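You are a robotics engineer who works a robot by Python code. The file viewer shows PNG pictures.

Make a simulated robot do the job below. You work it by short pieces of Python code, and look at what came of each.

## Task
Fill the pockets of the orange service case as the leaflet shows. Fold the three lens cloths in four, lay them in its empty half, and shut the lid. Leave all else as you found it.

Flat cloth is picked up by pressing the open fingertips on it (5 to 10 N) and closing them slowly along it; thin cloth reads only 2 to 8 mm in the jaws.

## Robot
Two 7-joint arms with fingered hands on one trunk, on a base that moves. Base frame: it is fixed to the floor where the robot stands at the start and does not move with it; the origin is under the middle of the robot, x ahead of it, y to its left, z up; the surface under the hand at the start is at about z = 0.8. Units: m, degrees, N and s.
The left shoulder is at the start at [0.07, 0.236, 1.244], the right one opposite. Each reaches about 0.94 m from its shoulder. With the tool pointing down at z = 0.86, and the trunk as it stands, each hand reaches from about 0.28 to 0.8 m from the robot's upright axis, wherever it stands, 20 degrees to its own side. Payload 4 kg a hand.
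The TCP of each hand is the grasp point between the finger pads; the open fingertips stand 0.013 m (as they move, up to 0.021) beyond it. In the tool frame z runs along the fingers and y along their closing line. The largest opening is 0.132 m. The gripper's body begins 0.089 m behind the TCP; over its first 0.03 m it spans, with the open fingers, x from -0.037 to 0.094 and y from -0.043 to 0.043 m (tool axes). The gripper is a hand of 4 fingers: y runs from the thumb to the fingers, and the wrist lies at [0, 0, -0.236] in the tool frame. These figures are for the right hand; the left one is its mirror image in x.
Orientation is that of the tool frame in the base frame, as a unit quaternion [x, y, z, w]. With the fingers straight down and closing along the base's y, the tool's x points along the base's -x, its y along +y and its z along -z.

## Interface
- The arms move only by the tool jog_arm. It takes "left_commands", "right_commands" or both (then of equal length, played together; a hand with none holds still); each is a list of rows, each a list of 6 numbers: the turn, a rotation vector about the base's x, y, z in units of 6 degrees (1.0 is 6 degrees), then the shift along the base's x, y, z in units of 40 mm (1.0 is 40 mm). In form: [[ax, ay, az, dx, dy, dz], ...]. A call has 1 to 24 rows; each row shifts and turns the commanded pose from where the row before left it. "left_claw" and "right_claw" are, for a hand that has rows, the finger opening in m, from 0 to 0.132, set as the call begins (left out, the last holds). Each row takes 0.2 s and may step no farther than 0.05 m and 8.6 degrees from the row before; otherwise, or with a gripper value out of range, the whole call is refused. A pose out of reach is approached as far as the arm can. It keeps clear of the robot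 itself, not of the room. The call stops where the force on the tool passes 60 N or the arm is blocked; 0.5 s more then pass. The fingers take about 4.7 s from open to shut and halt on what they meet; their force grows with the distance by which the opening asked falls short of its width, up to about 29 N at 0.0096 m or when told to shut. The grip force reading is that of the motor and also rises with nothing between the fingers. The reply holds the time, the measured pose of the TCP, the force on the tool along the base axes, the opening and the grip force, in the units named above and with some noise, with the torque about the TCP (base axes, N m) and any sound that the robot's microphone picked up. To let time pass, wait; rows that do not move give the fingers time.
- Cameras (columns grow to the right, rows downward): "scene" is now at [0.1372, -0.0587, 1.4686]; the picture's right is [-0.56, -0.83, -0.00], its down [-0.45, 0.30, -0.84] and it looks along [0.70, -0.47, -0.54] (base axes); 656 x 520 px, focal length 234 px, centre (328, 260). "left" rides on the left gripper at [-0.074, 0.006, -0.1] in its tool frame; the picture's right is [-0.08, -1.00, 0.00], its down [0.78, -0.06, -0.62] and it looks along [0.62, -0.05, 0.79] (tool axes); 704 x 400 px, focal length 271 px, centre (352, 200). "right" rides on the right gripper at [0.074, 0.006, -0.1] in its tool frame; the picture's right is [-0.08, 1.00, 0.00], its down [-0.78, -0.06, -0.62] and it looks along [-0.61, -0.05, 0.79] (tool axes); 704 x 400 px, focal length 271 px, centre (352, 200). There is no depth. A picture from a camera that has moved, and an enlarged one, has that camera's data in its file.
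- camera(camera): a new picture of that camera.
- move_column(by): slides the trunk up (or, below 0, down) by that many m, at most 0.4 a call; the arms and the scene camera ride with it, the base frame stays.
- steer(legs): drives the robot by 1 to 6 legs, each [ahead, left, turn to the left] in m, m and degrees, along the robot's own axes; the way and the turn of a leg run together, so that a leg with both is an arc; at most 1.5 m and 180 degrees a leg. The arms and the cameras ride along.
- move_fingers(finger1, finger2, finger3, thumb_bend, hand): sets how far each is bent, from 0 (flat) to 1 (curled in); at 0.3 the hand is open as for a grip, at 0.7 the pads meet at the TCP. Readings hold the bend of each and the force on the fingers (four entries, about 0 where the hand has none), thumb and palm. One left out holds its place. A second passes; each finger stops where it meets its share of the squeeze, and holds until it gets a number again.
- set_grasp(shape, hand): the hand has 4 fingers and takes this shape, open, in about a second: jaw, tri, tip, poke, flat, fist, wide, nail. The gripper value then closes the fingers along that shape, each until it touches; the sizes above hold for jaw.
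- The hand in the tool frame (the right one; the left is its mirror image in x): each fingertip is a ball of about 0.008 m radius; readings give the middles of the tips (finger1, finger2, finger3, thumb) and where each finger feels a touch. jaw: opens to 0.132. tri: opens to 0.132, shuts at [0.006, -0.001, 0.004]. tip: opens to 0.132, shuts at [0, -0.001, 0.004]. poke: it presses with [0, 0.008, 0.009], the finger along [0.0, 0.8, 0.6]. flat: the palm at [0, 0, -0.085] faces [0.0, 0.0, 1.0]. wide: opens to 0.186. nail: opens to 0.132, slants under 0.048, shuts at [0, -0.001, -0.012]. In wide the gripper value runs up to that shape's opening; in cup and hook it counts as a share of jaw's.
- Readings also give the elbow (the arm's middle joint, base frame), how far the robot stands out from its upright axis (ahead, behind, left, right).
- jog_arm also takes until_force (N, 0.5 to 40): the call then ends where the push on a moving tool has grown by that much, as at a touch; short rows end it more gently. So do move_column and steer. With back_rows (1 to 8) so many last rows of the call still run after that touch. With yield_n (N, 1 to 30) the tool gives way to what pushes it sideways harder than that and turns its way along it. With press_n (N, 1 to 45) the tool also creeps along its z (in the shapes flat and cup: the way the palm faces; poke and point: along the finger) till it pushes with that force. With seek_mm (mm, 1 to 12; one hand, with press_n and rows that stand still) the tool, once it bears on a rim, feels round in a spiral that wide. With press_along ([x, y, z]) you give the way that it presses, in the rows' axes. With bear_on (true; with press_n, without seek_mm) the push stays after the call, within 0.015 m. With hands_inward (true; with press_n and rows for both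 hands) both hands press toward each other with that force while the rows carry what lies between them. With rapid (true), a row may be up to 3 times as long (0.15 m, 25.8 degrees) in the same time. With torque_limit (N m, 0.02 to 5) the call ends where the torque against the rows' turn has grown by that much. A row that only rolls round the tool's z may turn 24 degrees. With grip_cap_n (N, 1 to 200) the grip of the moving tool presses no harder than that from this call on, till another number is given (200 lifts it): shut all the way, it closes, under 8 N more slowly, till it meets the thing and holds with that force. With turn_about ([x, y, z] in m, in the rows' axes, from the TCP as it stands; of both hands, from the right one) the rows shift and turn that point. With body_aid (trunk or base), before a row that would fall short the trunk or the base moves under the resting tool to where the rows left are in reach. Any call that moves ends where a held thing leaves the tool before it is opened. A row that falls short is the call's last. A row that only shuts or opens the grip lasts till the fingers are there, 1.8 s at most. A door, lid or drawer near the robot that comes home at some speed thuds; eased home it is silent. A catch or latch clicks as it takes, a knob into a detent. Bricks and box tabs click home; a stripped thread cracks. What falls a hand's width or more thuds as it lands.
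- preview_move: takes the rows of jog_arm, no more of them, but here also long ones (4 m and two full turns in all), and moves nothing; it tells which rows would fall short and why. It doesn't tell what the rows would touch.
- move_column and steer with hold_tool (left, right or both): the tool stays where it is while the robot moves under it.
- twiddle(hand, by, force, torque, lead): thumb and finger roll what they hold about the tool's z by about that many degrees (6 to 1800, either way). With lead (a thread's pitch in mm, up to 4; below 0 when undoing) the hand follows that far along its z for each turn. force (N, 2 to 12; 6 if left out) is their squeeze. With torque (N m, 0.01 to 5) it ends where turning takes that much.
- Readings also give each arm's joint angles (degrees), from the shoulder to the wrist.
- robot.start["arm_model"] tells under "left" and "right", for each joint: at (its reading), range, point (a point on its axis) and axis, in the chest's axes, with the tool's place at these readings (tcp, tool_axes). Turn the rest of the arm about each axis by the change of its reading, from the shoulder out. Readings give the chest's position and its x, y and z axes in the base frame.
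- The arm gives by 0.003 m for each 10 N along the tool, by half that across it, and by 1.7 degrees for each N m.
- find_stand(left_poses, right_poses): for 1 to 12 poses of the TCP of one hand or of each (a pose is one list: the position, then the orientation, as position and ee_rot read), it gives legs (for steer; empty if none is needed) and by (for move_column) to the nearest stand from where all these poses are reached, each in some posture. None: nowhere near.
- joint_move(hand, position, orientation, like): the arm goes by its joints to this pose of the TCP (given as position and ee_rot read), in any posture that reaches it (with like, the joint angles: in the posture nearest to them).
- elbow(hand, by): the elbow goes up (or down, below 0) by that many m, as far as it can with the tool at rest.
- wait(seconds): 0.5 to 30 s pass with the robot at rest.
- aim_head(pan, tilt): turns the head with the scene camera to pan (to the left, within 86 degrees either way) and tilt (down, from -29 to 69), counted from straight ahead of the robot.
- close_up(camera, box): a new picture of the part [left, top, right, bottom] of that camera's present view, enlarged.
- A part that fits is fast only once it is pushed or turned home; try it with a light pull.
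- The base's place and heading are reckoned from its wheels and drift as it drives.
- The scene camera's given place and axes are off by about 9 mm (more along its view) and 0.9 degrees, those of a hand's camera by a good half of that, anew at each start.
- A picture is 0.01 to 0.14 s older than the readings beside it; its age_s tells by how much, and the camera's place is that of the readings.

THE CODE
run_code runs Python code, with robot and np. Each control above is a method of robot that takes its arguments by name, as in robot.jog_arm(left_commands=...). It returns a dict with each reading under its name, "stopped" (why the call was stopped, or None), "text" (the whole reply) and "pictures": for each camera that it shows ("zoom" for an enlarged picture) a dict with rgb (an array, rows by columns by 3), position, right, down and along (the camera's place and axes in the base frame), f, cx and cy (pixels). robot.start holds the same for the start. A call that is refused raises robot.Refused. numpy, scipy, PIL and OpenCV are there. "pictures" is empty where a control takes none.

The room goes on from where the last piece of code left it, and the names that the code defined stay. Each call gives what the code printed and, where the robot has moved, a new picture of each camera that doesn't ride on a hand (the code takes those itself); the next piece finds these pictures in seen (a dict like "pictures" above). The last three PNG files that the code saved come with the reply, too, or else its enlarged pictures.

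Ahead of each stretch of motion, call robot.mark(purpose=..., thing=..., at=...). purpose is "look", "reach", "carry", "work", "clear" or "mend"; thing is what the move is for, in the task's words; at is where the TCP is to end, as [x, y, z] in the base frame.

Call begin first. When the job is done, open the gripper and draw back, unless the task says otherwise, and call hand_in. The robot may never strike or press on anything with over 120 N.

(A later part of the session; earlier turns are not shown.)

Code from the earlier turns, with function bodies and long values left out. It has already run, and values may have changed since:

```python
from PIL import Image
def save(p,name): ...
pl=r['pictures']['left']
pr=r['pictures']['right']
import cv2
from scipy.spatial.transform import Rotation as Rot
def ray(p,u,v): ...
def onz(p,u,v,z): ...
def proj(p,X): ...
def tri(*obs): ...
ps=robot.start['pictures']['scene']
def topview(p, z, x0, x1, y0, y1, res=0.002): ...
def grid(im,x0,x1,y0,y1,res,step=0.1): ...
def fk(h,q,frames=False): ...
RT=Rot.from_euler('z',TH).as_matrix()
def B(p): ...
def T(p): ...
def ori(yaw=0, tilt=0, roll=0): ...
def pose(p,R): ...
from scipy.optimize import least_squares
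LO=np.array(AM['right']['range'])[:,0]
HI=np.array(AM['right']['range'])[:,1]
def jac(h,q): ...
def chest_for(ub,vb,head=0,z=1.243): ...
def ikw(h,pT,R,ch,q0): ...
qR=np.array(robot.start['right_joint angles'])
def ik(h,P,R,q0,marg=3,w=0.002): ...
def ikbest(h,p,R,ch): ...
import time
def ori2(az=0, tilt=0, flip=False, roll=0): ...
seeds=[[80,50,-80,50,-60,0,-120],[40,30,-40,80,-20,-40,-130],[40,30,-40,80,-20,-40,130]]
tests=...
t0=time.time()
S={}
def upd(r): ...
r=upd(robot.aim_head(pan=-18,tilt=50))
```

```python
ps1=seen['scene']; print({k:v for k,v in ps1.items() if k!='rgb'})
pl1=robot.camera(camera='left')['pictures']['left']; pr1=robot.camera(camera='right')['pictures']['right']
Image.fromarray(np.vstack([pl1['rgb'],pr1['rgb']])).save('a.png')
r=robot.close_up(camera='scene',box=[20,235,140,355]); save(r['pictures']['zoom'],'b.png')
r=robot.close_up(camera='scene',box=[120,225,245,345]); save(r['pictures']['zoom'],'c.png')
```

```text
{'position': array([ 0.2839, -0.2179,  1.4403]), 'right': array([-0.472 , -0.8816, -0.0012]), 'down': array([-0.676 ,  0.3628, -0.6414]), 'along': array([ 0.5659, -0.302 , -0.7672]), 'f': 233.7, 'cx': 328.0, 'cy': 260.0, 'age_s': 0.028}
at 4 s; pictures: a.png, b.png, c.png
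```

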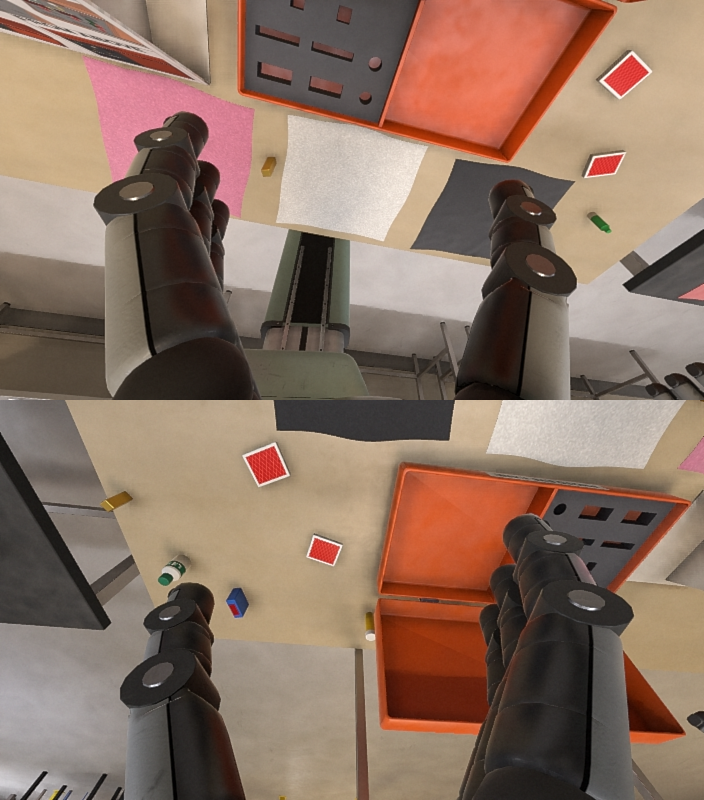

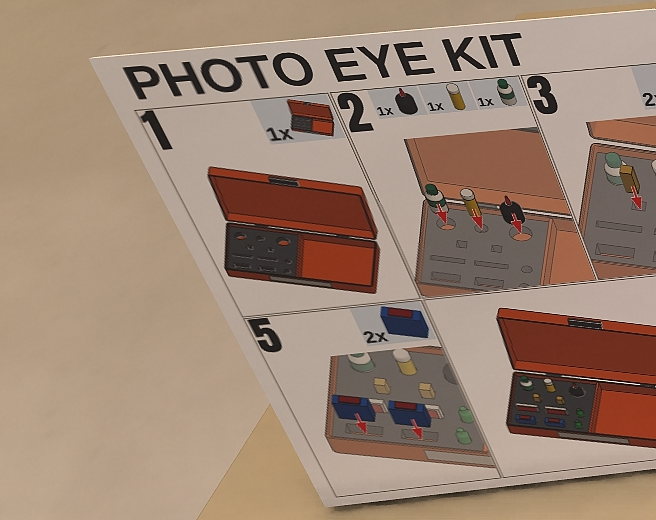

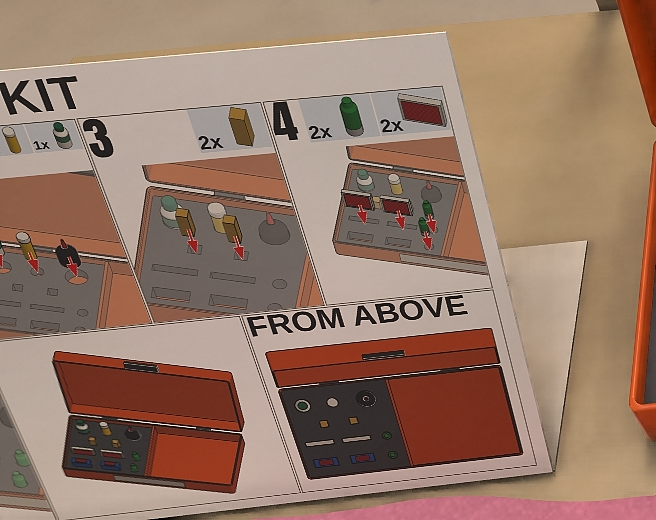

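```python
r=robot.close_up(camera='right',box=[310,180,440,270]); save(r['pictures']['zoom'],'a.png')
def topT(p,z,u0,u1,v0,v1,res=0.002,step=0.1,g=True):
    us=np.arange(u1,u0,-res); vs=np.arange(v1,v0,-res)
    U,V=np.meshgrid(us,vs,indexing='ij')
    P=np.stack([U.ravel(),V.ravel(),np.full(U.size,z)],1)@RT.T
    uv=proj(p,P); dz=(P-p['position'])@p['along']
    uv[dz<=0.01]=-10
    im=cv2.remap(p['rgb'],(uv[:,0]-0.5).reshape(U.shape).astype(np.float32),(uv[:,1]-0.5).reshape(U.shape).astype(np.float32),cv2.INTER_CUBIC)
    return grid(im,u0,u1,v0,v1,res,step) if g else im
Image.fromarray(topT(pr1,0.8,0.25,1.4,-1.1,0.7)).save('b.png')
Image.fromarray(topT(ps1,0.8,0.25,1.4,-1.1,0.7)).save('c.png')
print(T(onz(pr1,370,214,0.8)),T(onz(pr1,370,236,0.86)))
print('lid top R',T(tri((ps1,402,173),(pr1,381,328))[0]),'lid top L',T(tri((ps1,239,183),(pr1,684,336))[0]))
print('case FR',T(tri((ps1,392,246),(pr1,379,194),(pl1,617,7))[0]),'case NR',T(tri((ps1,414,301),(pr1,402,64),(pl1,511,161))[0]))
print('sign',T(tri((ps1,417,76),(ps,381,166))[0]),T(tri((ps1,434,3),(ps,384,130))[0]))
```

```text
[ 0.9997 -0.4008  0.8   ] [ 1.0136 -0.4025  0.86  ]
lid top R [ 0.939  -0.4103  1.0938] lid top L [0.9398 0.0509 1.094 ]
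case FR [ 0.8944 -0.4061  0.8375] case NR [ 0.659  -0.4058  0.8362]
sign [ 0.9024 -0.3729  1.3135] [ 0.9344 -0.3861  1.414 ]
at 4 s; pictures: a.png, b.png, c.png
```

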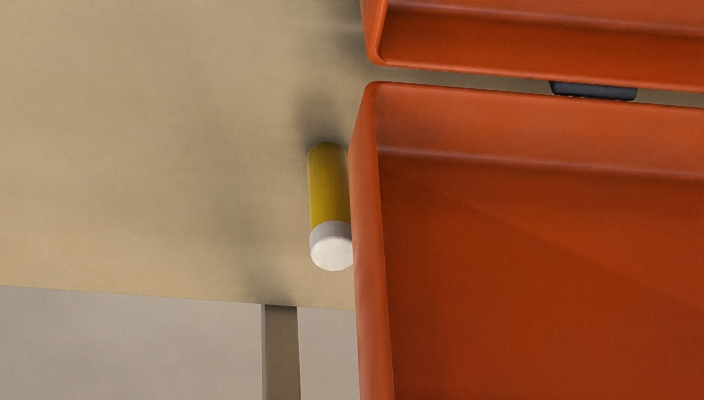

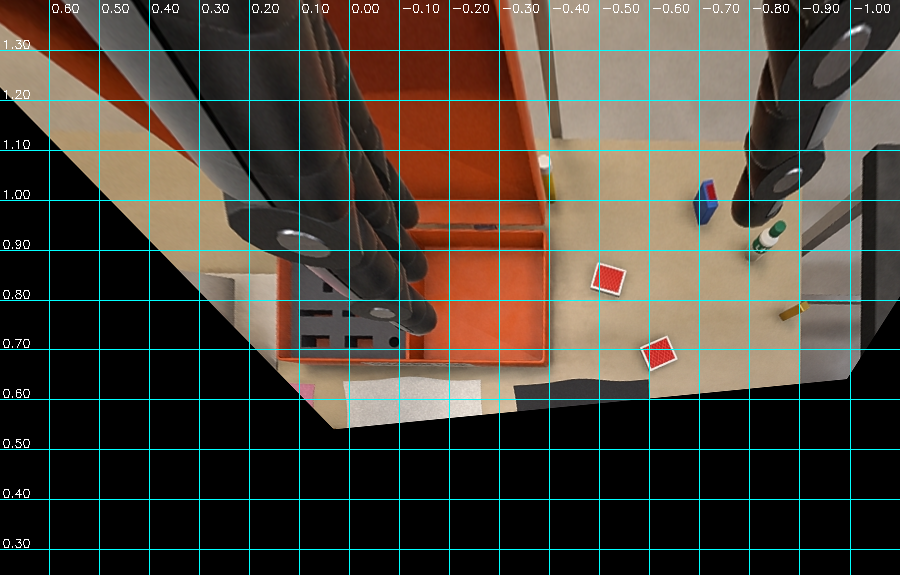

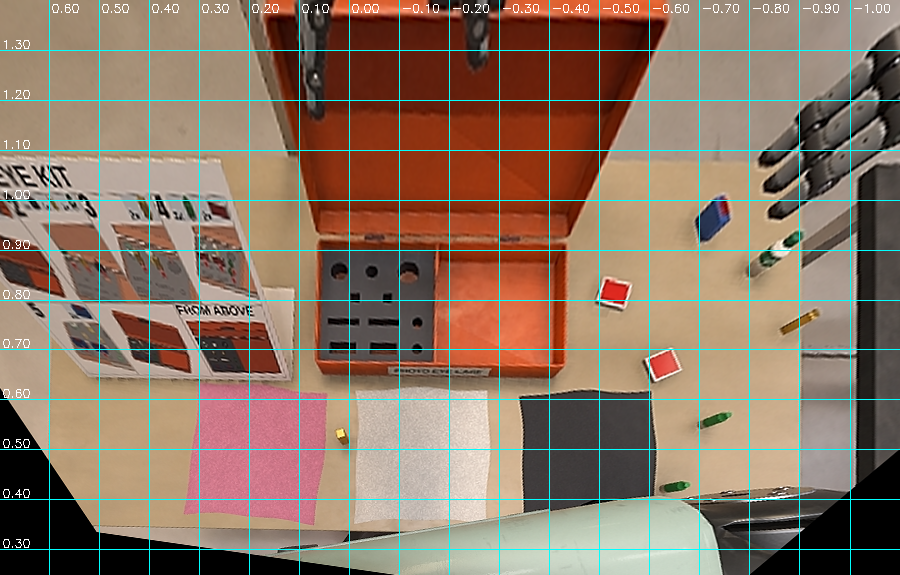

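```python
def onu(p,x,y,u):
    o,d=ray(p,x,y); o=T(o);d=T(d); return o+d*(u-o[0])/d[0]
for uv in [(417,76),(434,3),(180,88),(199,88),(400,78)]: print(uv,onu(ps1,*uv,1.12))
for uv in [(381,166),(384,130)]: print(uv,onu(ps,*uv,1.14))
print('leaf TR',T(tri((ps1,204,232),(ps,238,272))[0]),tri((ps1,204,232),(ps,238,272))[1],'leaf TL',T(tri((ps1,25,248),(ps,84,290))[0]))
def chest(): return np.array(S['chest position']),np.array(S['chest axes']).T
print(chest()[1], S['chest axes'])
for h in ('left','right'):
    c,Rc=chest(); P,Rr=fk(h,S[h+'_joint angles']); print(h,c+Rc@P,S[h+'_position'],T(S[h+'_position']))
```

```text
(417, 76) [ 1.12   -0.4733  1.2668]
(434, 3) [ 1.12   -0.4732  1.4057]
(180, 88) [1.12   0.1689 1.2617]
(199, 88) [1.12   0.1221 1.2601]
(400, 78) [ 1.12   -0.4241  1.2638]
(381, 166) [ 1.14   -0.4903  1.2624]
(384, 130) [ 1.14   -0.4852  1.3998]
leaf TR [0.7808 0.1223 1.0559] [0.0054, 0.0054] leaf TL [0.8087 0.5391 1.0408]
[[ 0.9845  0.1753  0.0025]
 [-0.1753  0.9845 -0.0026]
 [-0.0029  0.0022  1.    ]] [[0.9845, -0.1753, -0.0029], [0.1753, 0.9845, 0.0022], [0.0025, -0.0026, 1.0]]
left [ 0.6843 -0.3371  1.1765] [0.6872, -0.34, 1.1745] [ 0.762  -0.0845  1.1745]
right [ 0.4475 -0.673   1.1953] [0.4506, -0.6759, 1.1928] [ 0.6546 -0.481   1.1928]
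at 4 s; pictures: none, as the robot has not moved
```

```python
from scipy.spatial.transform import Slerp
def cur(h): return T(S[h+'_position']),Rot.from_quat(S[h+'_ee_rot']).as_matrix()
def dense(h,wps,start=None,rnd=0.03):
    # wps: list of (pT,R); returns densely sampled, corner-rounded path
    p0,Rs=start if start is not None else cur(h)
    P=[np.array(p0,float)]+[np.array(w[0],float) for w in wps]
    Rl=[Rs]
    for w in wps: Rl.append(w[1] if w[1] is not None else Rl[-1])
    ps_,rs_=[P[0]],[Rot.from_matrix(Rl[0]).as_quat()]
    for i in range(len(P)-1):
        rv=Rot.from_matrix(Rl[i+1]@Rl[i].T).as_rotvec()
        L=max(np.linalg.norm(P[i+1]-P[i]),np.degrees(np.linalg.norm(rv))/8.6*0.05)
        n=max(1,int(round(L/0.001)))
        t=np.arange(1,n+1)/n
        ps_+=list(P[i]+np.outer(t,P[i+1]-P[i]))
        rs_+=list((Rot.from_rotvec(np.outer(t,rv))*Rot.from_matrix(Rl[i])).as_quat())
    ps_=np.array(ps_);rs_=np.array(rs_)
    for i in range(1,len(rs_)):
        if rs_[i]@rs_[i-1]<0: rs_[i]*=-1
    k=int(rnd/0.001); N=len(ps_)
    if k>0 and len(wps)>1:
        A=np.hstack([ps_,rs_]); C=np.vstack([np.zeros(7),np.cumsum(A,0)]); O=A.copy()
        for i in range(N):
            w=min(k,i,N-1-i); O[i]=(C[i+w+1]-C[i-w])/(2*w+1)
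        ps_,rs_=O[:,:3],O[:,3:]/np.linalg.norm(O[:,3:],axis=1)[:,None]
    return ps_,rs_
def torows(ps_,rs_,n,ease=True):
    if ease and n>=4:
        w=np.ones(n); w[0]=0.5; w[-1]=0.35; w[-2]=0.7
    else: w=np.ones(n)
    s=np.r_[0,np.cumsum(w)]/w.sum()*(len(ps_)-1)
    idx=np.arange(len(ps_))
    P=np.stack([np.interp(s,idx,ps_[:,j]) for j in range(3)],1); Q=Rot.from_quat(np.stack([np.interp(s,idx,rs_[:,j]) for j in range(4)],1))
    rows=[]
    for i in range(n):
        rows.append(list(map(float,np.r_[np.degrees((Q[i+1]*Q[i].inv()).as_rotvec())/6,B(P[i+1]-P[i])/0.04])))
    return rows
def plan(step=0.045,rnd=0.03,n=None,ease=True,**hw):
    D={h:dense(h,w,rnd=rnd) for h,w in hw.items()}
    N=n or 1
    while True:
        out={h:torows(*D[h],N,ease) for h in D}
        ok=all(np.linalg.norm(np.array(r)[:,3:],axis=1).max()*0.04<=step+1e-9 and np.linalg.norm(np.array(r)[:,:3],axis=1).max()*6<=min(8.5,8.5*step/0.04) for r in out.values())
        if ok: break
        N+=1
    return {h+'_commands':r for h,r in out.items()}
def brief(r,hs=('left','right')):
    for h in hs:
        p,R=cur(h); z=RT.T@R[:,2]
        print(h,'T',p.round(4),'z',z.round(2),'w',S[h+'_width'],'grip',S[h+'_finger_force'],'F',T(S[h+'_contact_force']).round(1),'q',S[h+'_joint angles'])
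    if r.get('stopped'): print('STOPPED',r['stopped'])
    ex=[l for l in r['text'].split('\n') if not l.startswith(('left_','right_','t:','trunk travel','robot x','stands out','chest ','head pan'))]
    if ex: print(ex)
def go(step=0.045,rnd=0.03,n=None,ease=True,left=None,right=None,pre=False,**kw):
    hw={h:w for h,w in (('left',left),('right',right)) if w is not None}
    rows=plan(step,rnd,n,ease,**hw); N=len(next(iter(rows.values())))
    if pre:
        for i in range(0,1):
            print(N,'rows;',robot.preview_move(**{k:v[:24] for k,v in rows.items()})['text'])
        return
    for i in range(0,N,24):
        r=upd(robot.jog_arm(**{k:v[i:i+24] for k,v in rows.items()},**kw))
        if r['stopped']: break
    brief(r,hw.keys()); return r
PIC=[]
def snap(cam,name=None):
    r=upd(robot.camera(camera=cam)); p=r['pictures'][cam]; p=dict(p); p['cam']=cam
    if cam!='scene': p['tcp']=np.array(S[cam+'_position']);p['R']=cur(cam)[1]
    PIC.append(p)
    if name: save(p,name)
    return p
def zoom(cam,box,name=None):
    r=upd(robot.close_up(camera=cam,box=[int(b) for b in box])); p=dict(r['pictures']['zoom']); p['cam']=cam
    if cam!='scene': p['tcp']=np.array(S[cam+'_position']);p['R']=cur(cam)[1]
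    if name: save(p,name)
    return p
print(T(onz(ps1,492,245,0.8)),T(onz(pr1,178,162,0.8)),T(tri((ps1,500,229),(pr1,165,179))[0]))
Lw=[([0.80,0.15,1.19],ori(5,12,-5)),([0.99,0.23,1.15],ori(0,33,-15))]
print(RT.T@ori(0,33,-15)[:,2])
Rw=[([0.72,-0.66,1.12],ori(80,0)),([0.83,-0.775,0.98],ori2(-30,30,True))]
go(left=Lw,right=Rw,pre=True)
```

```text
[ 0.8559 -0.8053  0.8   ] [ 0.8956 -0.815   0.8   ] [ 0.8787 -0.8028  0.8713]
[ 0.5261 -0.2588 -0.8101]
19 rows; every row is in reach
left fingertips at the last pose, as now bent (base frame): [[1.062, -0.067, 1.143], [1.044, -0.06, 1.131], [1.026, -0.053, 1.118], [0.974, -0.188, 1.164]]
right fingertips at the last pose, as now bent (base frame): [[0.471, -1.076, 0.988], [0.458, -1.061, 0.977], [0.446, -1.045, 0.965], [0.572, -0.964, 0.978]]
at 4 s; pictures: scene
```

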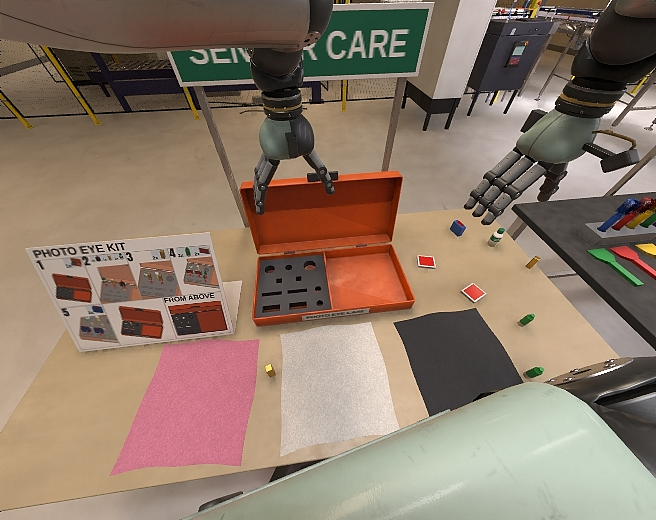

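```python
robot.mark(purpose='reach',thing='lens bottle',at=list(B([0.83,-0.775,0.98])))
r=upd(robot.set_grasp(shape='tip',hand='right')); print(S['right_fingertips'],S['right_bend'])
r=go(left=Lw,right=Rw,right_claw=0.05)
print(S['right_fingertips'],S['right_bend'])
pl2=snap('left','a.png'); pr2=snap('right','b.png')
```

```text
[[0.0226, 0.1002, -0.0094], [0.0001, 0.074, 0.005], [-0.0235, 0.0999, -0.0099], [0.0003, -0.0755, 0.0039]] [0.04, 0.3, 0.04, 0.25]
left T [0.9887 0.2302 1.151 ] z [ 0.53 -0.26 -0.81] w 0.1317 grip 0.0 F [0.3 0.4 0.1] q [117.9, 19.9, -130.1, 49.2, -39.7, 38.5, -143.0]
right T [ 0.8291 -0.7746  0.9805] z [ 0.43 -0.25 -0.87] w 0.0505 grip 0.1 F [ 0.1 -0.1  0.5] q [-25.0, 125.3, -26.4, 82.2, -18.1, 13.0, -120.3]
["left joints allow a turn about the tool's z of: [40.0, -360.0]", "right joints allow a turn about the tool's z of: [320.0, -80.0]"]
[[0.0229, 0.1023, -0.0129], [-0.0007, 0.0333, 0.0053], [-0.0228, 0.1024, -0.0128], [0.0004, -0.0355, 0.0034]] [0.01, 0.55, 0.01, 0.55]
at 10 s; pictures: scene, a.png, b.png
```

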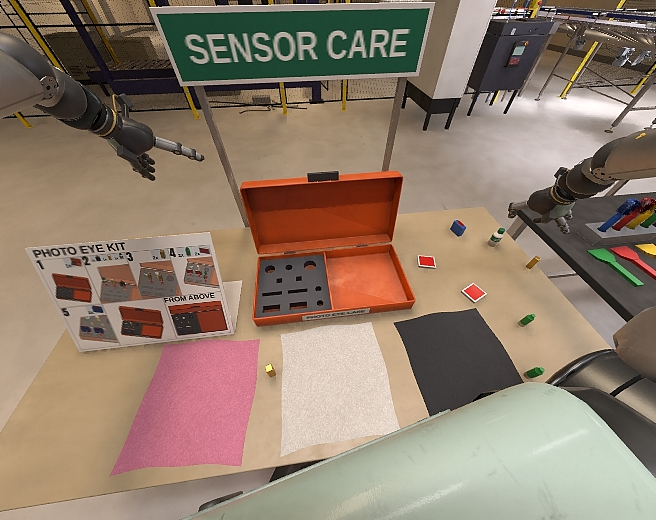

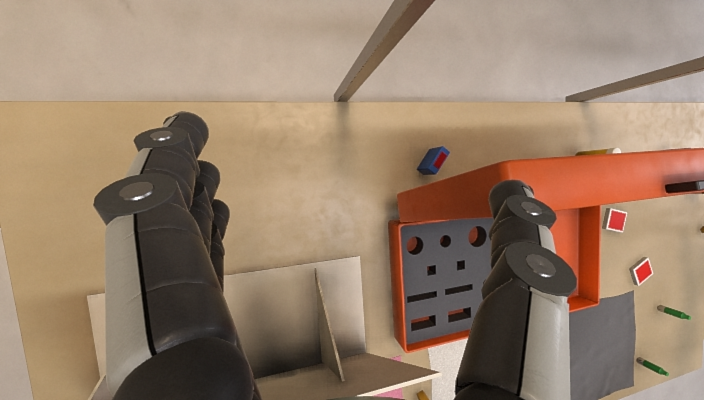

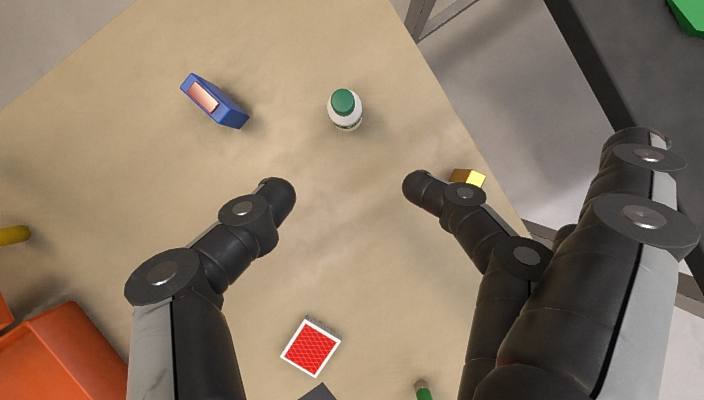

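```python
ps2=snap('scene')
z=zoom('left',[400,100,660,240],'a.png')
Image.fromarray(topT(pl2,0.8,0.25,1.3,-1.1,0.8)).save('b.png')
z=zoom('left',[0,90,300,400],'c.png')
```

```text
at 10 s; pictures: a.png, b.png, c.png
```

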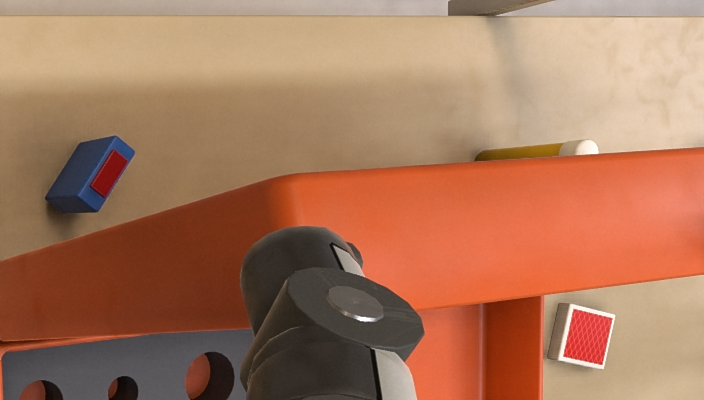

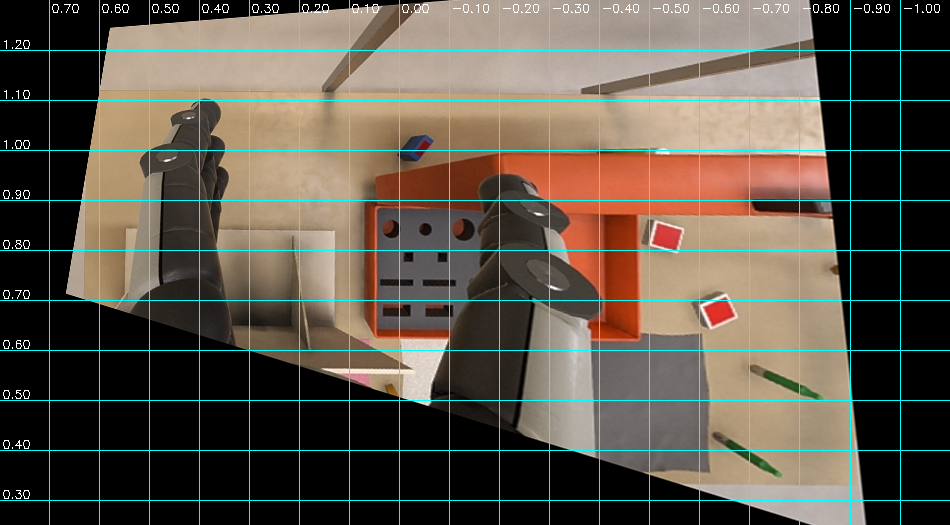

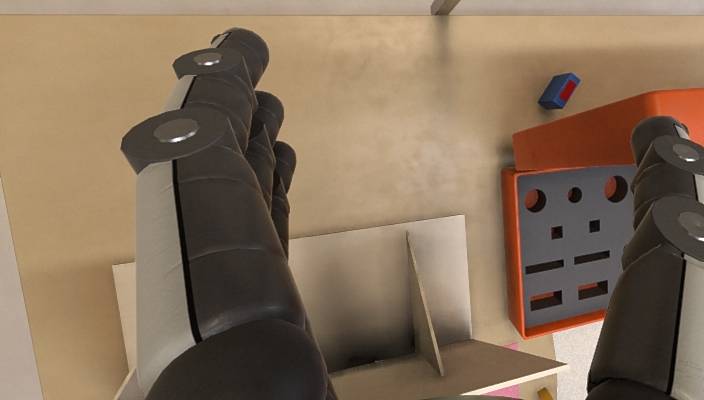

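```python
z=zoom('left',[230,335,340,400]); 
im=z['rgb'].astype(float); Image.fromarray(np.clip(255*(im/255)**0.5,0,255).astype(np.uint8)).save('a.png')
z=zoom('left',[80,100,270,280]); im=z['rgb'].astype(float); Image.fromarray(np.clip(255*(im/255)**0.6,0,255).astype(np.uint8)).save('b.png')
z=zoom('scene',[0,200,260,400],'c.png')
```

```text
at 10 s; pictures: a.png, b.png, c.png
```

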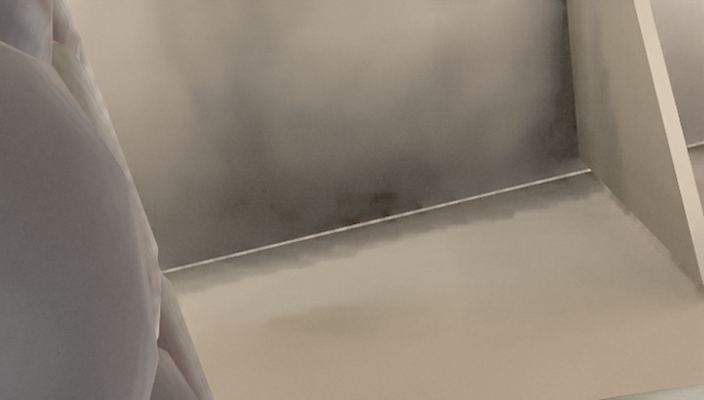

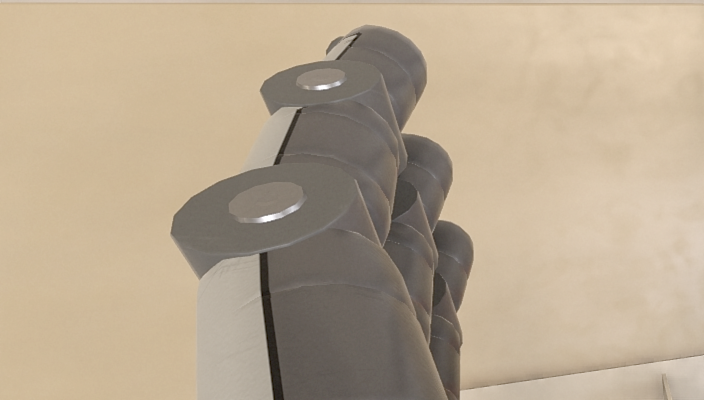

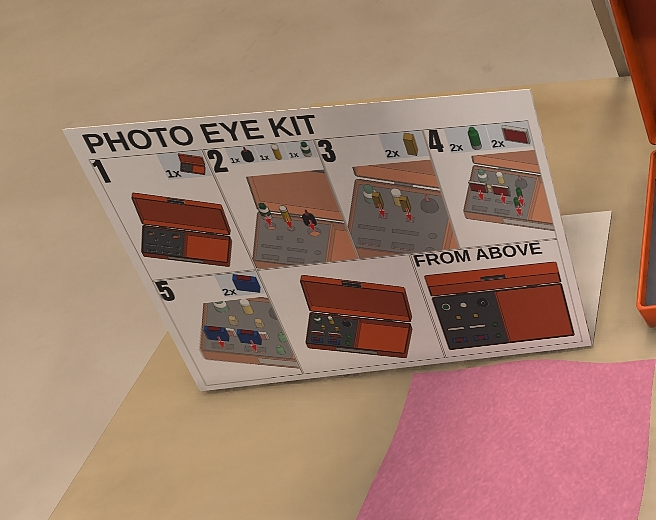

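```python
robot.mark(purpose='look',thing='blower behind the leaflet',at=list(S['left_position']))
r=upd(robot.set_grasp(shape='fist',hand='left'))
pl3=snap('left','a.png')
```

```text
at 11 s; pictures: scene, a.png
```

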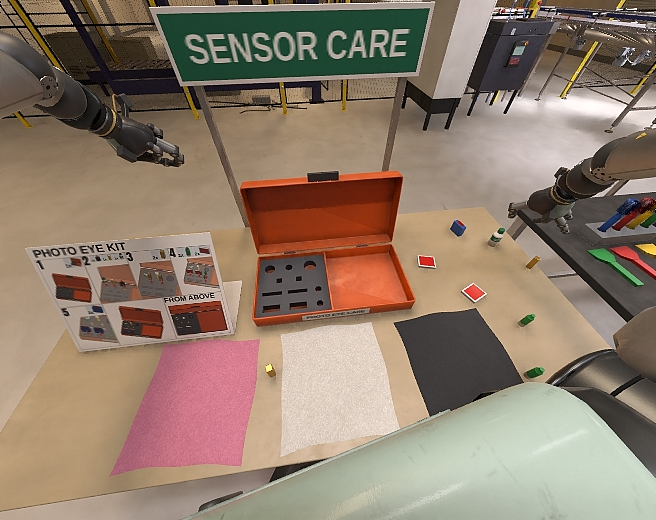

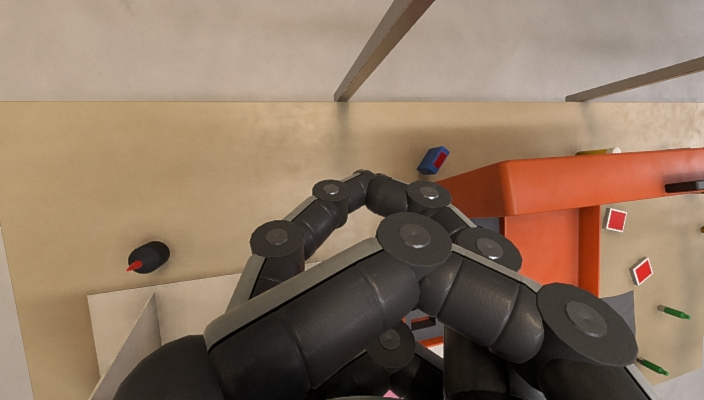

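```python
def tipsW(h): 
    return np.array(S[h+'_position'])+np.array(S[h+'_fingertips'])@cur(h)[1].T
def draw(p,pts,col=(0,255,255),r=3,im=None,sc=1):
    im=p['rgb'].copy() if im is None else im
    for x,y in proj(p,pts): cv2.circle(im,(int(round((x-0.5)*16)),int(round((y-0.5)*16))),int(r*16),col,1,cv2.LINE_AA,4)
    return im
z1=zoom('right',[240,140,460,265]); W=tipsW('right'); print(proj(z1,W),z1['f'])
im=z1['rgb'].copy()
for i in (1,3):
    d=(W[i]-z1['position'])@z1['along']; im=draw(z1,W[i],r=z1['f']*0.008/d,im=im); print(d)
Image.fromarray(im).save('a.png')
zb1=zoom('right',[286,76,404,143],'b.png'); print(zb1['f'],zb1['cx'],zb1['cy'])
zb2=zoom('scene',[442,194,552,281],'c.png')
zbl=zoom('left',[90,222,208,289])
```

```text
[[1276.8264   12.7769]
 [ 585.7939  137.0523]
 [1092.2508  306.9206]
 [ 118.2579  168.0941]] 867.9
0.12686995395412845
0.12807332622048803
1618.2 393.8 739.9
at 11 s; pictures: a.png, b.png, c.png
```

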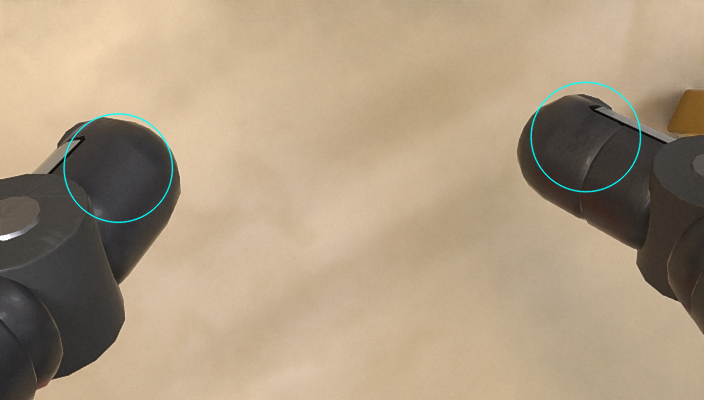

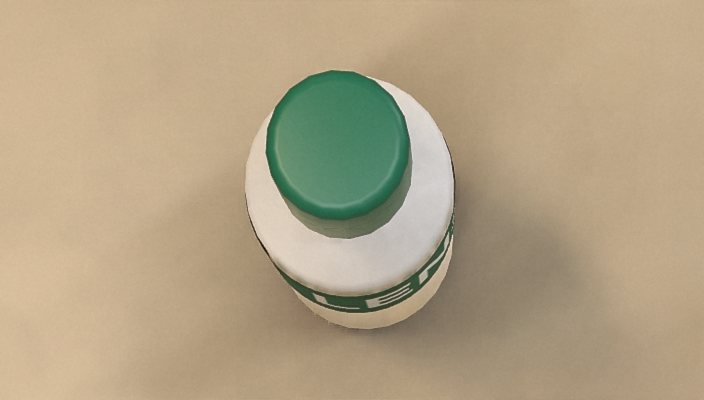

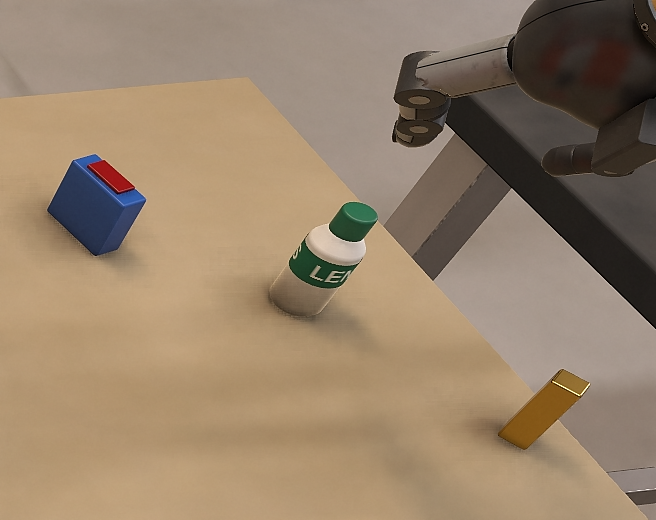

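```python
zf=zoom('scene',[240,235,350,325],'a.png')
zc=zoom('scene',[235,160,425,330])
ims=[topT(p,0.835,0.64,0.92,-0.20,0.08,res=0.0007,step=0.05) for p in (zf,pl2,pl1,pr1,pr,ps)]
h=min(i.shape[0] for i in ims);w=min(i.shape[1] for i in ims); ims=[i[:h,:w] for i in ims]
Image.fromarray(np.vstack([np.hstack(ims[:3]),np.hstack(ims[3:])])).save('b.png')
```

```text
at 11 s; pictures: a.png, b.png
```

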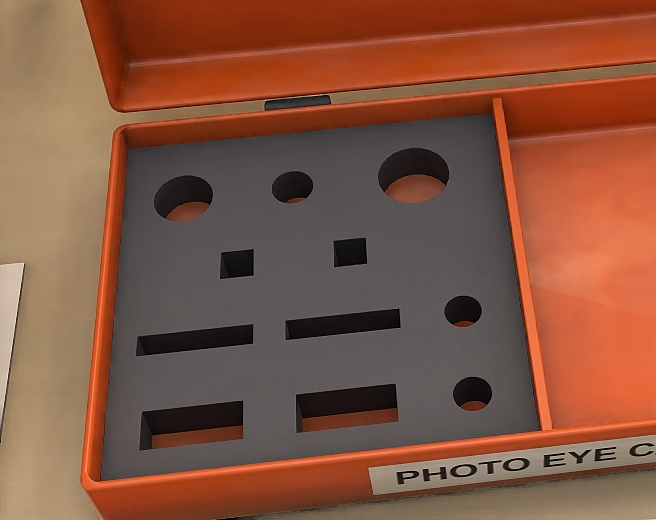

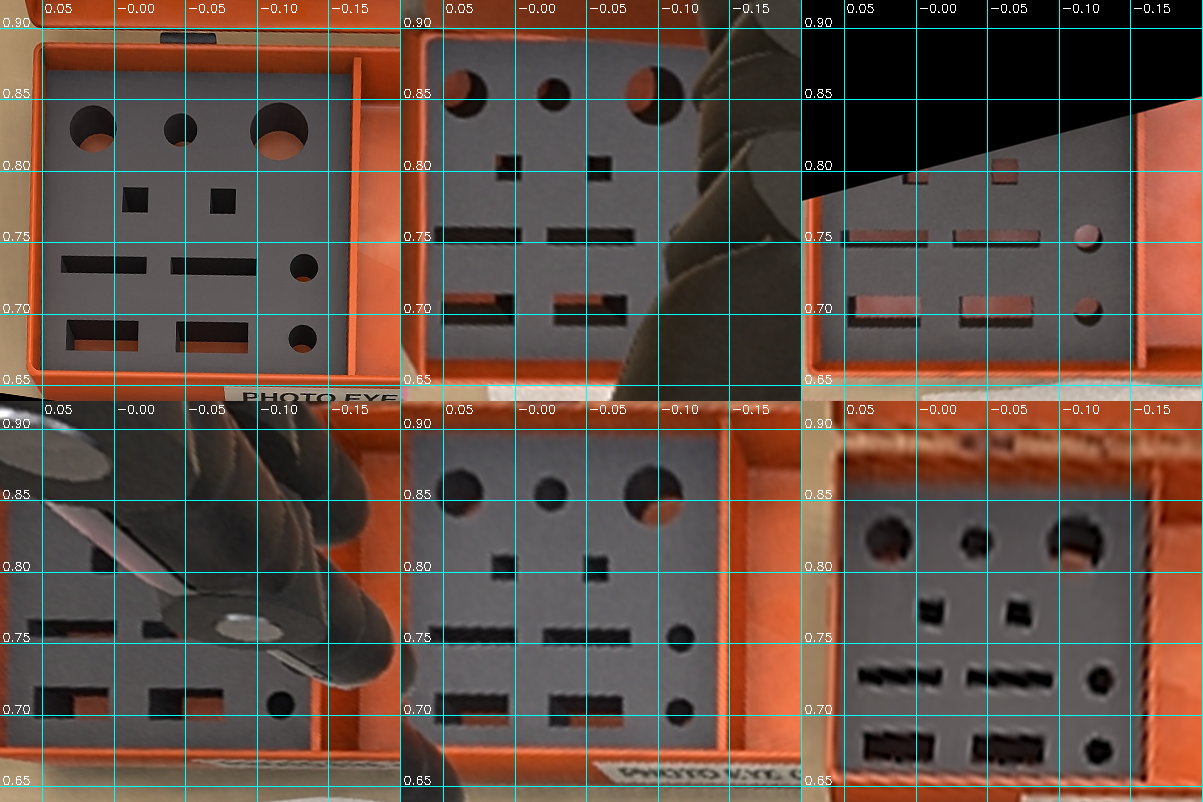

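```python
from scipy.ndimage import map_coordinates, gaussian_filter
def sample(p,PT,img=None):
    uv=proj(p,PT@RT.T); img=p['rgb'] if img is None else img
    return np.stack([map_coordinates(img[:,:,c].astype(np.float32),[uv[:,1]-0.5,uv[:,0]-0.5],order=1,mode='constant',cval=np.nan) for c in range(3)],1)
def onT(p,x,y,z): return T(onz(p,x,y,z))
# rough layout from the enlarged scene picture
cs={'bot':(183.5,199,.032),'tube':(292.5,187.5,.023),'blow':(413.5,176,.040),'g1':(462.5,311.5,.0195),'g2':(472.5,393.5,.0195)}
rs={'sqL':[(220,252),(253,249),(253,277),(220,280)],'sqR':[(333,240),(366,238),(368,264),(335,267)],'slL':[(137,337),(252,324),(253,344),(136,356)],'slR':[(285,320),(400,308),(401,328),(286,340)],'reL':[(141,412),(243,401),(243,439),(139,450)],'reR':[(296,395),(397,383),(399,421),(297,433)]}
PK={}
for k,(x,y,d) in cs.items(): PK[k]=dict(c=onT(zf,x,y,0.835)[:2],d=d)
for k,c in rs.items():
    q=np.array([onT(zf,*a,0.835)[:2] for a in c]); PK[k]=dict(c=q.mean(0),a=(q[0,0]+q[1,0]-q[2,0]-q[3,0])/2,b=(q[0,1]+q[3,1]-q[1,1]-q[2,1])/2)
def outline(k,n=48):
    m=PK[k]
    if 'd' in m:
        t=np.arange(n)*2*np.pi/n; N=np.stack([np.cos(t),np.sin(t)],1); return N*m['d']/2,N
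    a,b=m['a']/2,m['b']/2; t=np.linspace(-.7,.7,n//4); o=np.ones_like(t)
    P=np.vstack([np.c_[a*o,b*t],np.c_[-a*o,b*t],np.c_[a*t,b*o],np.c_[a*t,-b*o]])
    N=np.repeat([[1,0],[-1,0],[0,1],[0,-1.]],len(t),0); return P,N
def fitpocket(p,k,c,z,rng=0.004,ang=0):
    P,N=outline(k); c=np.array(c,float); g=np.zeros(2)
    Rz=np.array([[np.cos(ang),-np.sin(ang)],[np.sin(ang),np.cos(ang)]]); N0=N; P=P@Rz.T;N=N@Rz.T
    for it in range(3):
        s=np.arange(rng+0.002,-rng,-0.0001)
        Q=c+P[:,None]+N[:,None]*s[None,:,None]
        col=sample(p,np.c_[Q.reshape(-1,2),np.full(Q.shape[0]*Q.shape[1],z)]).reshape(len(P),len(s),3)
        if np.isnan(col).mean()>0.5: return None
        foam=np.nanmedian(col[:,:10].reshape(-1,3),0)
        d=np.linalg.norm(col-foam,axis=2); clip=0.45*np.linalg.norm(foam)
        e=np.full(len(P),np.nan)
        for i in range(len(P)):
            if np.isnan(d[i]).any() or d[i,:5].mean()>0.4*clip: continue
            j0=np.argmax(d[i]>0.5*clip)
            if j0==0: continue
            top=d[i,j0:j0+12].max(); top=min(top,1.5*clip)
            j=np.argmax(d[i]>0.5*top); e[i]=s[j]+0.00005
        ok=~np.isnan(e)
        if ok.sum()<len(P)*0.45: return None
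        A=np.c_[N,np.ones(len(P))] if 'd' in PK[k] else np.c_[N,np.abs(N0)]
        sol=least_squares(lambda x:np.r_[A[ok]@x-e[ok],0.2*x[2:]],np.zeros(A.shape[1]),loss='soft_l1',f_scale=0.0002,x_scale=0.001).x
        c=c+sol[:2]; rng=max(rng*0.7,0.0025)
    return c,2*sol[2:],np.median(np.abs(A[ok]@sol-e[ok])),ok.mean()
for k in PK:
    o=fitpocket(zf,k,PK[k]['c'],0.835); m=PK[k]; m['c']=o[0]
    if 'd' in m: m['d']+=o[1][0]
    else: m['a']+=o[1][0]; m['b']+=o[1][1]
    print(k,{a:np.round(b,4) for a,b in m.items()},round(o[2],5),o[3])
offs={'zf':(zf,(0,0)),'pl2':(pl2,(0.023,0.02)),'pl1':(pl1,(0.02,0.015)),'pr1':(pr1,(0.028,0.024)),'pr':(pr,(0.024,0.023)),'ps':(ps,(-0.006,0.005)),'pl':(pl,(0.02,0.015))}
OBS=[]
for n,(p,o) in offs.items():
    for k in PK:
        f=fitpocket(p,k,PK[k]['c']+o,0.835,rng=0.005)
        if f is not None and f[3]>0.8 and f[2]<0.0004:
            print(n,k,(f[0]-PK[k]['c']).round(4),f[1].round(4),round(f[2],5),f[3]); OBS.append((n,k,proj(p,B([*f[0],0.835]))[0]))
```

```text
bot {'c': array([0.8302, 0.0151]), 'd': np.float64(0.0328)} 7e-05 1.0
tube {'c': array([ 0.8294, -0.0461]), 'd': np.float64(0.0233)} 8e-05 1.0
blow {'c': array([ 0.8283, -0.1151]), 'd': np.float64(0.0406)} 7e-05 1.0
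g1 {'c': array([ 0.7329, -0.1325]), 'd': np.float64(0.0197)} 5e-05 1.0
g2 {'c': array([ 0.6832, -0.1315]), 'd': np.float64(0.0197)} 5e-05 1.0
sqL {'c': array([ 0.7804, -0.0144]), 'a': np.float64(0.0175), 'b': np.float64(0.0179)} 9e-05 1.0
sqR {'c': array([ 0.7795, -0.0758]), 'a': np.float64(0.0178), 'b': np.float64(0.0178)} 7e-05 1.0
slL {'c': array([0.735 , 0.0077]), 'a': np.float64(0.0121), 'b': np.float64(0.06)} 0.0001 1.0
slR {'c': array([ 0.7338, -0.0691]), 'a': np.float64(0.0121), 'b': np.float64(0.0601)} 0.00011 1.0
reL {'c': array([0.6854, 0.0087]), 'a': np.float64(0.0215), 'b': np.float64(0.0504)} 0.00011 1.0
reR {'c': array([ 0.6842, -0.0681]), 'a': np.float64(0.0217), 'b': np.float64(0.0506)} 0.0001 1.0
zf bot [0. 0.] [-0.] 5e-05 1.0
zf tube [-0. -0.] [-0.] 6e-05 1.0
zf blow [-0.  0.] [-0.] 6e-05 1.0
zf g1 [-0. -0.] [0.] 5e-05 1.0
zf g2 [-0.  0.] [0.] 5e-05 1.0
zf sqL [ 0. -0.] [0. 0.] 6e-05 1.0
zf sqR [-0.  0.] [-0. -0.] 5e-05 1.0
zf slL [-0. -0.] [ 0. -0.] 0.00014 1.0
zf slR [-0.  0.] [-0.  0.] 0.00014 1.0
zf reL [-0. -0.] [-0.  0.] 6e-05 1.0
zf reR [-0. -0.] [-0.  0.] 0.00014 1.0
pl2 bot [0.0244 0.0213] [0.0013] 0.00021 1.0
pl2 tube [0.0245 0.0193] [0.0006] 0.00014 1.0
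pl2 blow [0.025  0.0176] [0.0013] 0.00024 1.0
pl2 sqL [0.0222 0.0193] [0.0008 0.0007] 0.00012 1.0
pl2 sqR [0.0227 0.0174] [0.0005 0.0003] 0.00011 1.0
pl2 slL [0.0204 0.0191] [0.0004 0.0023] 0.00014 1.0
pl2 slR [0.0208 0.0163] [0.0005 0.0023] 9e-05 1.0
pl2 reL [0.0183 0.0175] [0.0014 0.0017] 0.00017 1.0
pl2 reR [0.0189 0.0157] [0.0011 0.0014] 8e-05 1.0
pl1 g1 [0.0201 0.0122] [0.0003] 0.00015 1.0
pl1 g2 [0.0189 0.0112] [0.0005] 0.00012 0.8958333333333334
pl1 sqR [0.0207 0.0142] [0.0006 0.0009] 0.00011 1.0
pl1 slL [0.0181 0.0152] [0.     0.0016] 0.0001 0.8541666666666666
pl1 reL [0.0166 0.0142] [0.0007 0.0012] 0.00018 0.9791666666666666
pl1 reR [0.0178 0.0123] [0.0005 0.0013] 0.00013 1.0
pr1 slL [0.0259 0.0224] [0.0006 0.0033] 0.00021 1.0
pr1 reL [0.0235 0.0218] [0.0009 0.0027] 0.00018 1.0
pr1 reR [0.0238 0.018 ] [0.0011 0.0023] 0.0002 1.0
pr bot [0.0262 0.0249] [0.0017] 0.0002 1.0
pr tube [0.0259 0.0216] [0.0016] 0.00023 1.0
pr blow [0.026  0.0185] [0.0023] 0.00029 1.0
pr g1 [0.0214 0.017 ] [0.0008] 0.00013 1.0
pr sqL [0.0232 0.0225] [0.0013 0.0011] 0.00024 1.0
pr sqR [0.0234 0.0197] [0.0014 0.0008] 0.00022 1.0
pr slL [0.0211 0.023 ] [0.0008 0.0036] 0.00016 1.0
pr slR [0.0212 0.0196] [0.0009 0.0024] 0.00023 1.0
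pr reL [0.0189 0.0224] [0.0011 0.0027] 0.00014 1.0
pr reR [0.0188 0.019 ] [0.0015 0.0021] 0.00029 1.0
ps bot [-0.0061  0.0047] [0.0018] 0.00035 0.9791666666666666
ps tube [-0.0078  0.0038] [0.0015] 0.00037 1.0
ps g1 [-0.0081  0.0037] [0.0017] 0.00031 1.0
ps g2 [-0.0083  0.0038] [0.0006] 0.0003 1.0
ps sqL [-0.0077  0.0045] [0.0017 0.0009] 0.0003 1.0
ps sqR [-0.0081  0.0037] [0.0012 0.0015] 0.00036 1.0
ps slL [-0.0077  0.0041] [ 0.0012 -0.0001] 0.0001 1.0
ps slR [-0.008  0.004] [0.0012 0.0012] 0.00025 1.0
ps reL [-0.0075  0.0039] [ 0.0005 -0.0003] 0.00031 1.0
at 11 s; pictures: none, as the robot has not moved
```

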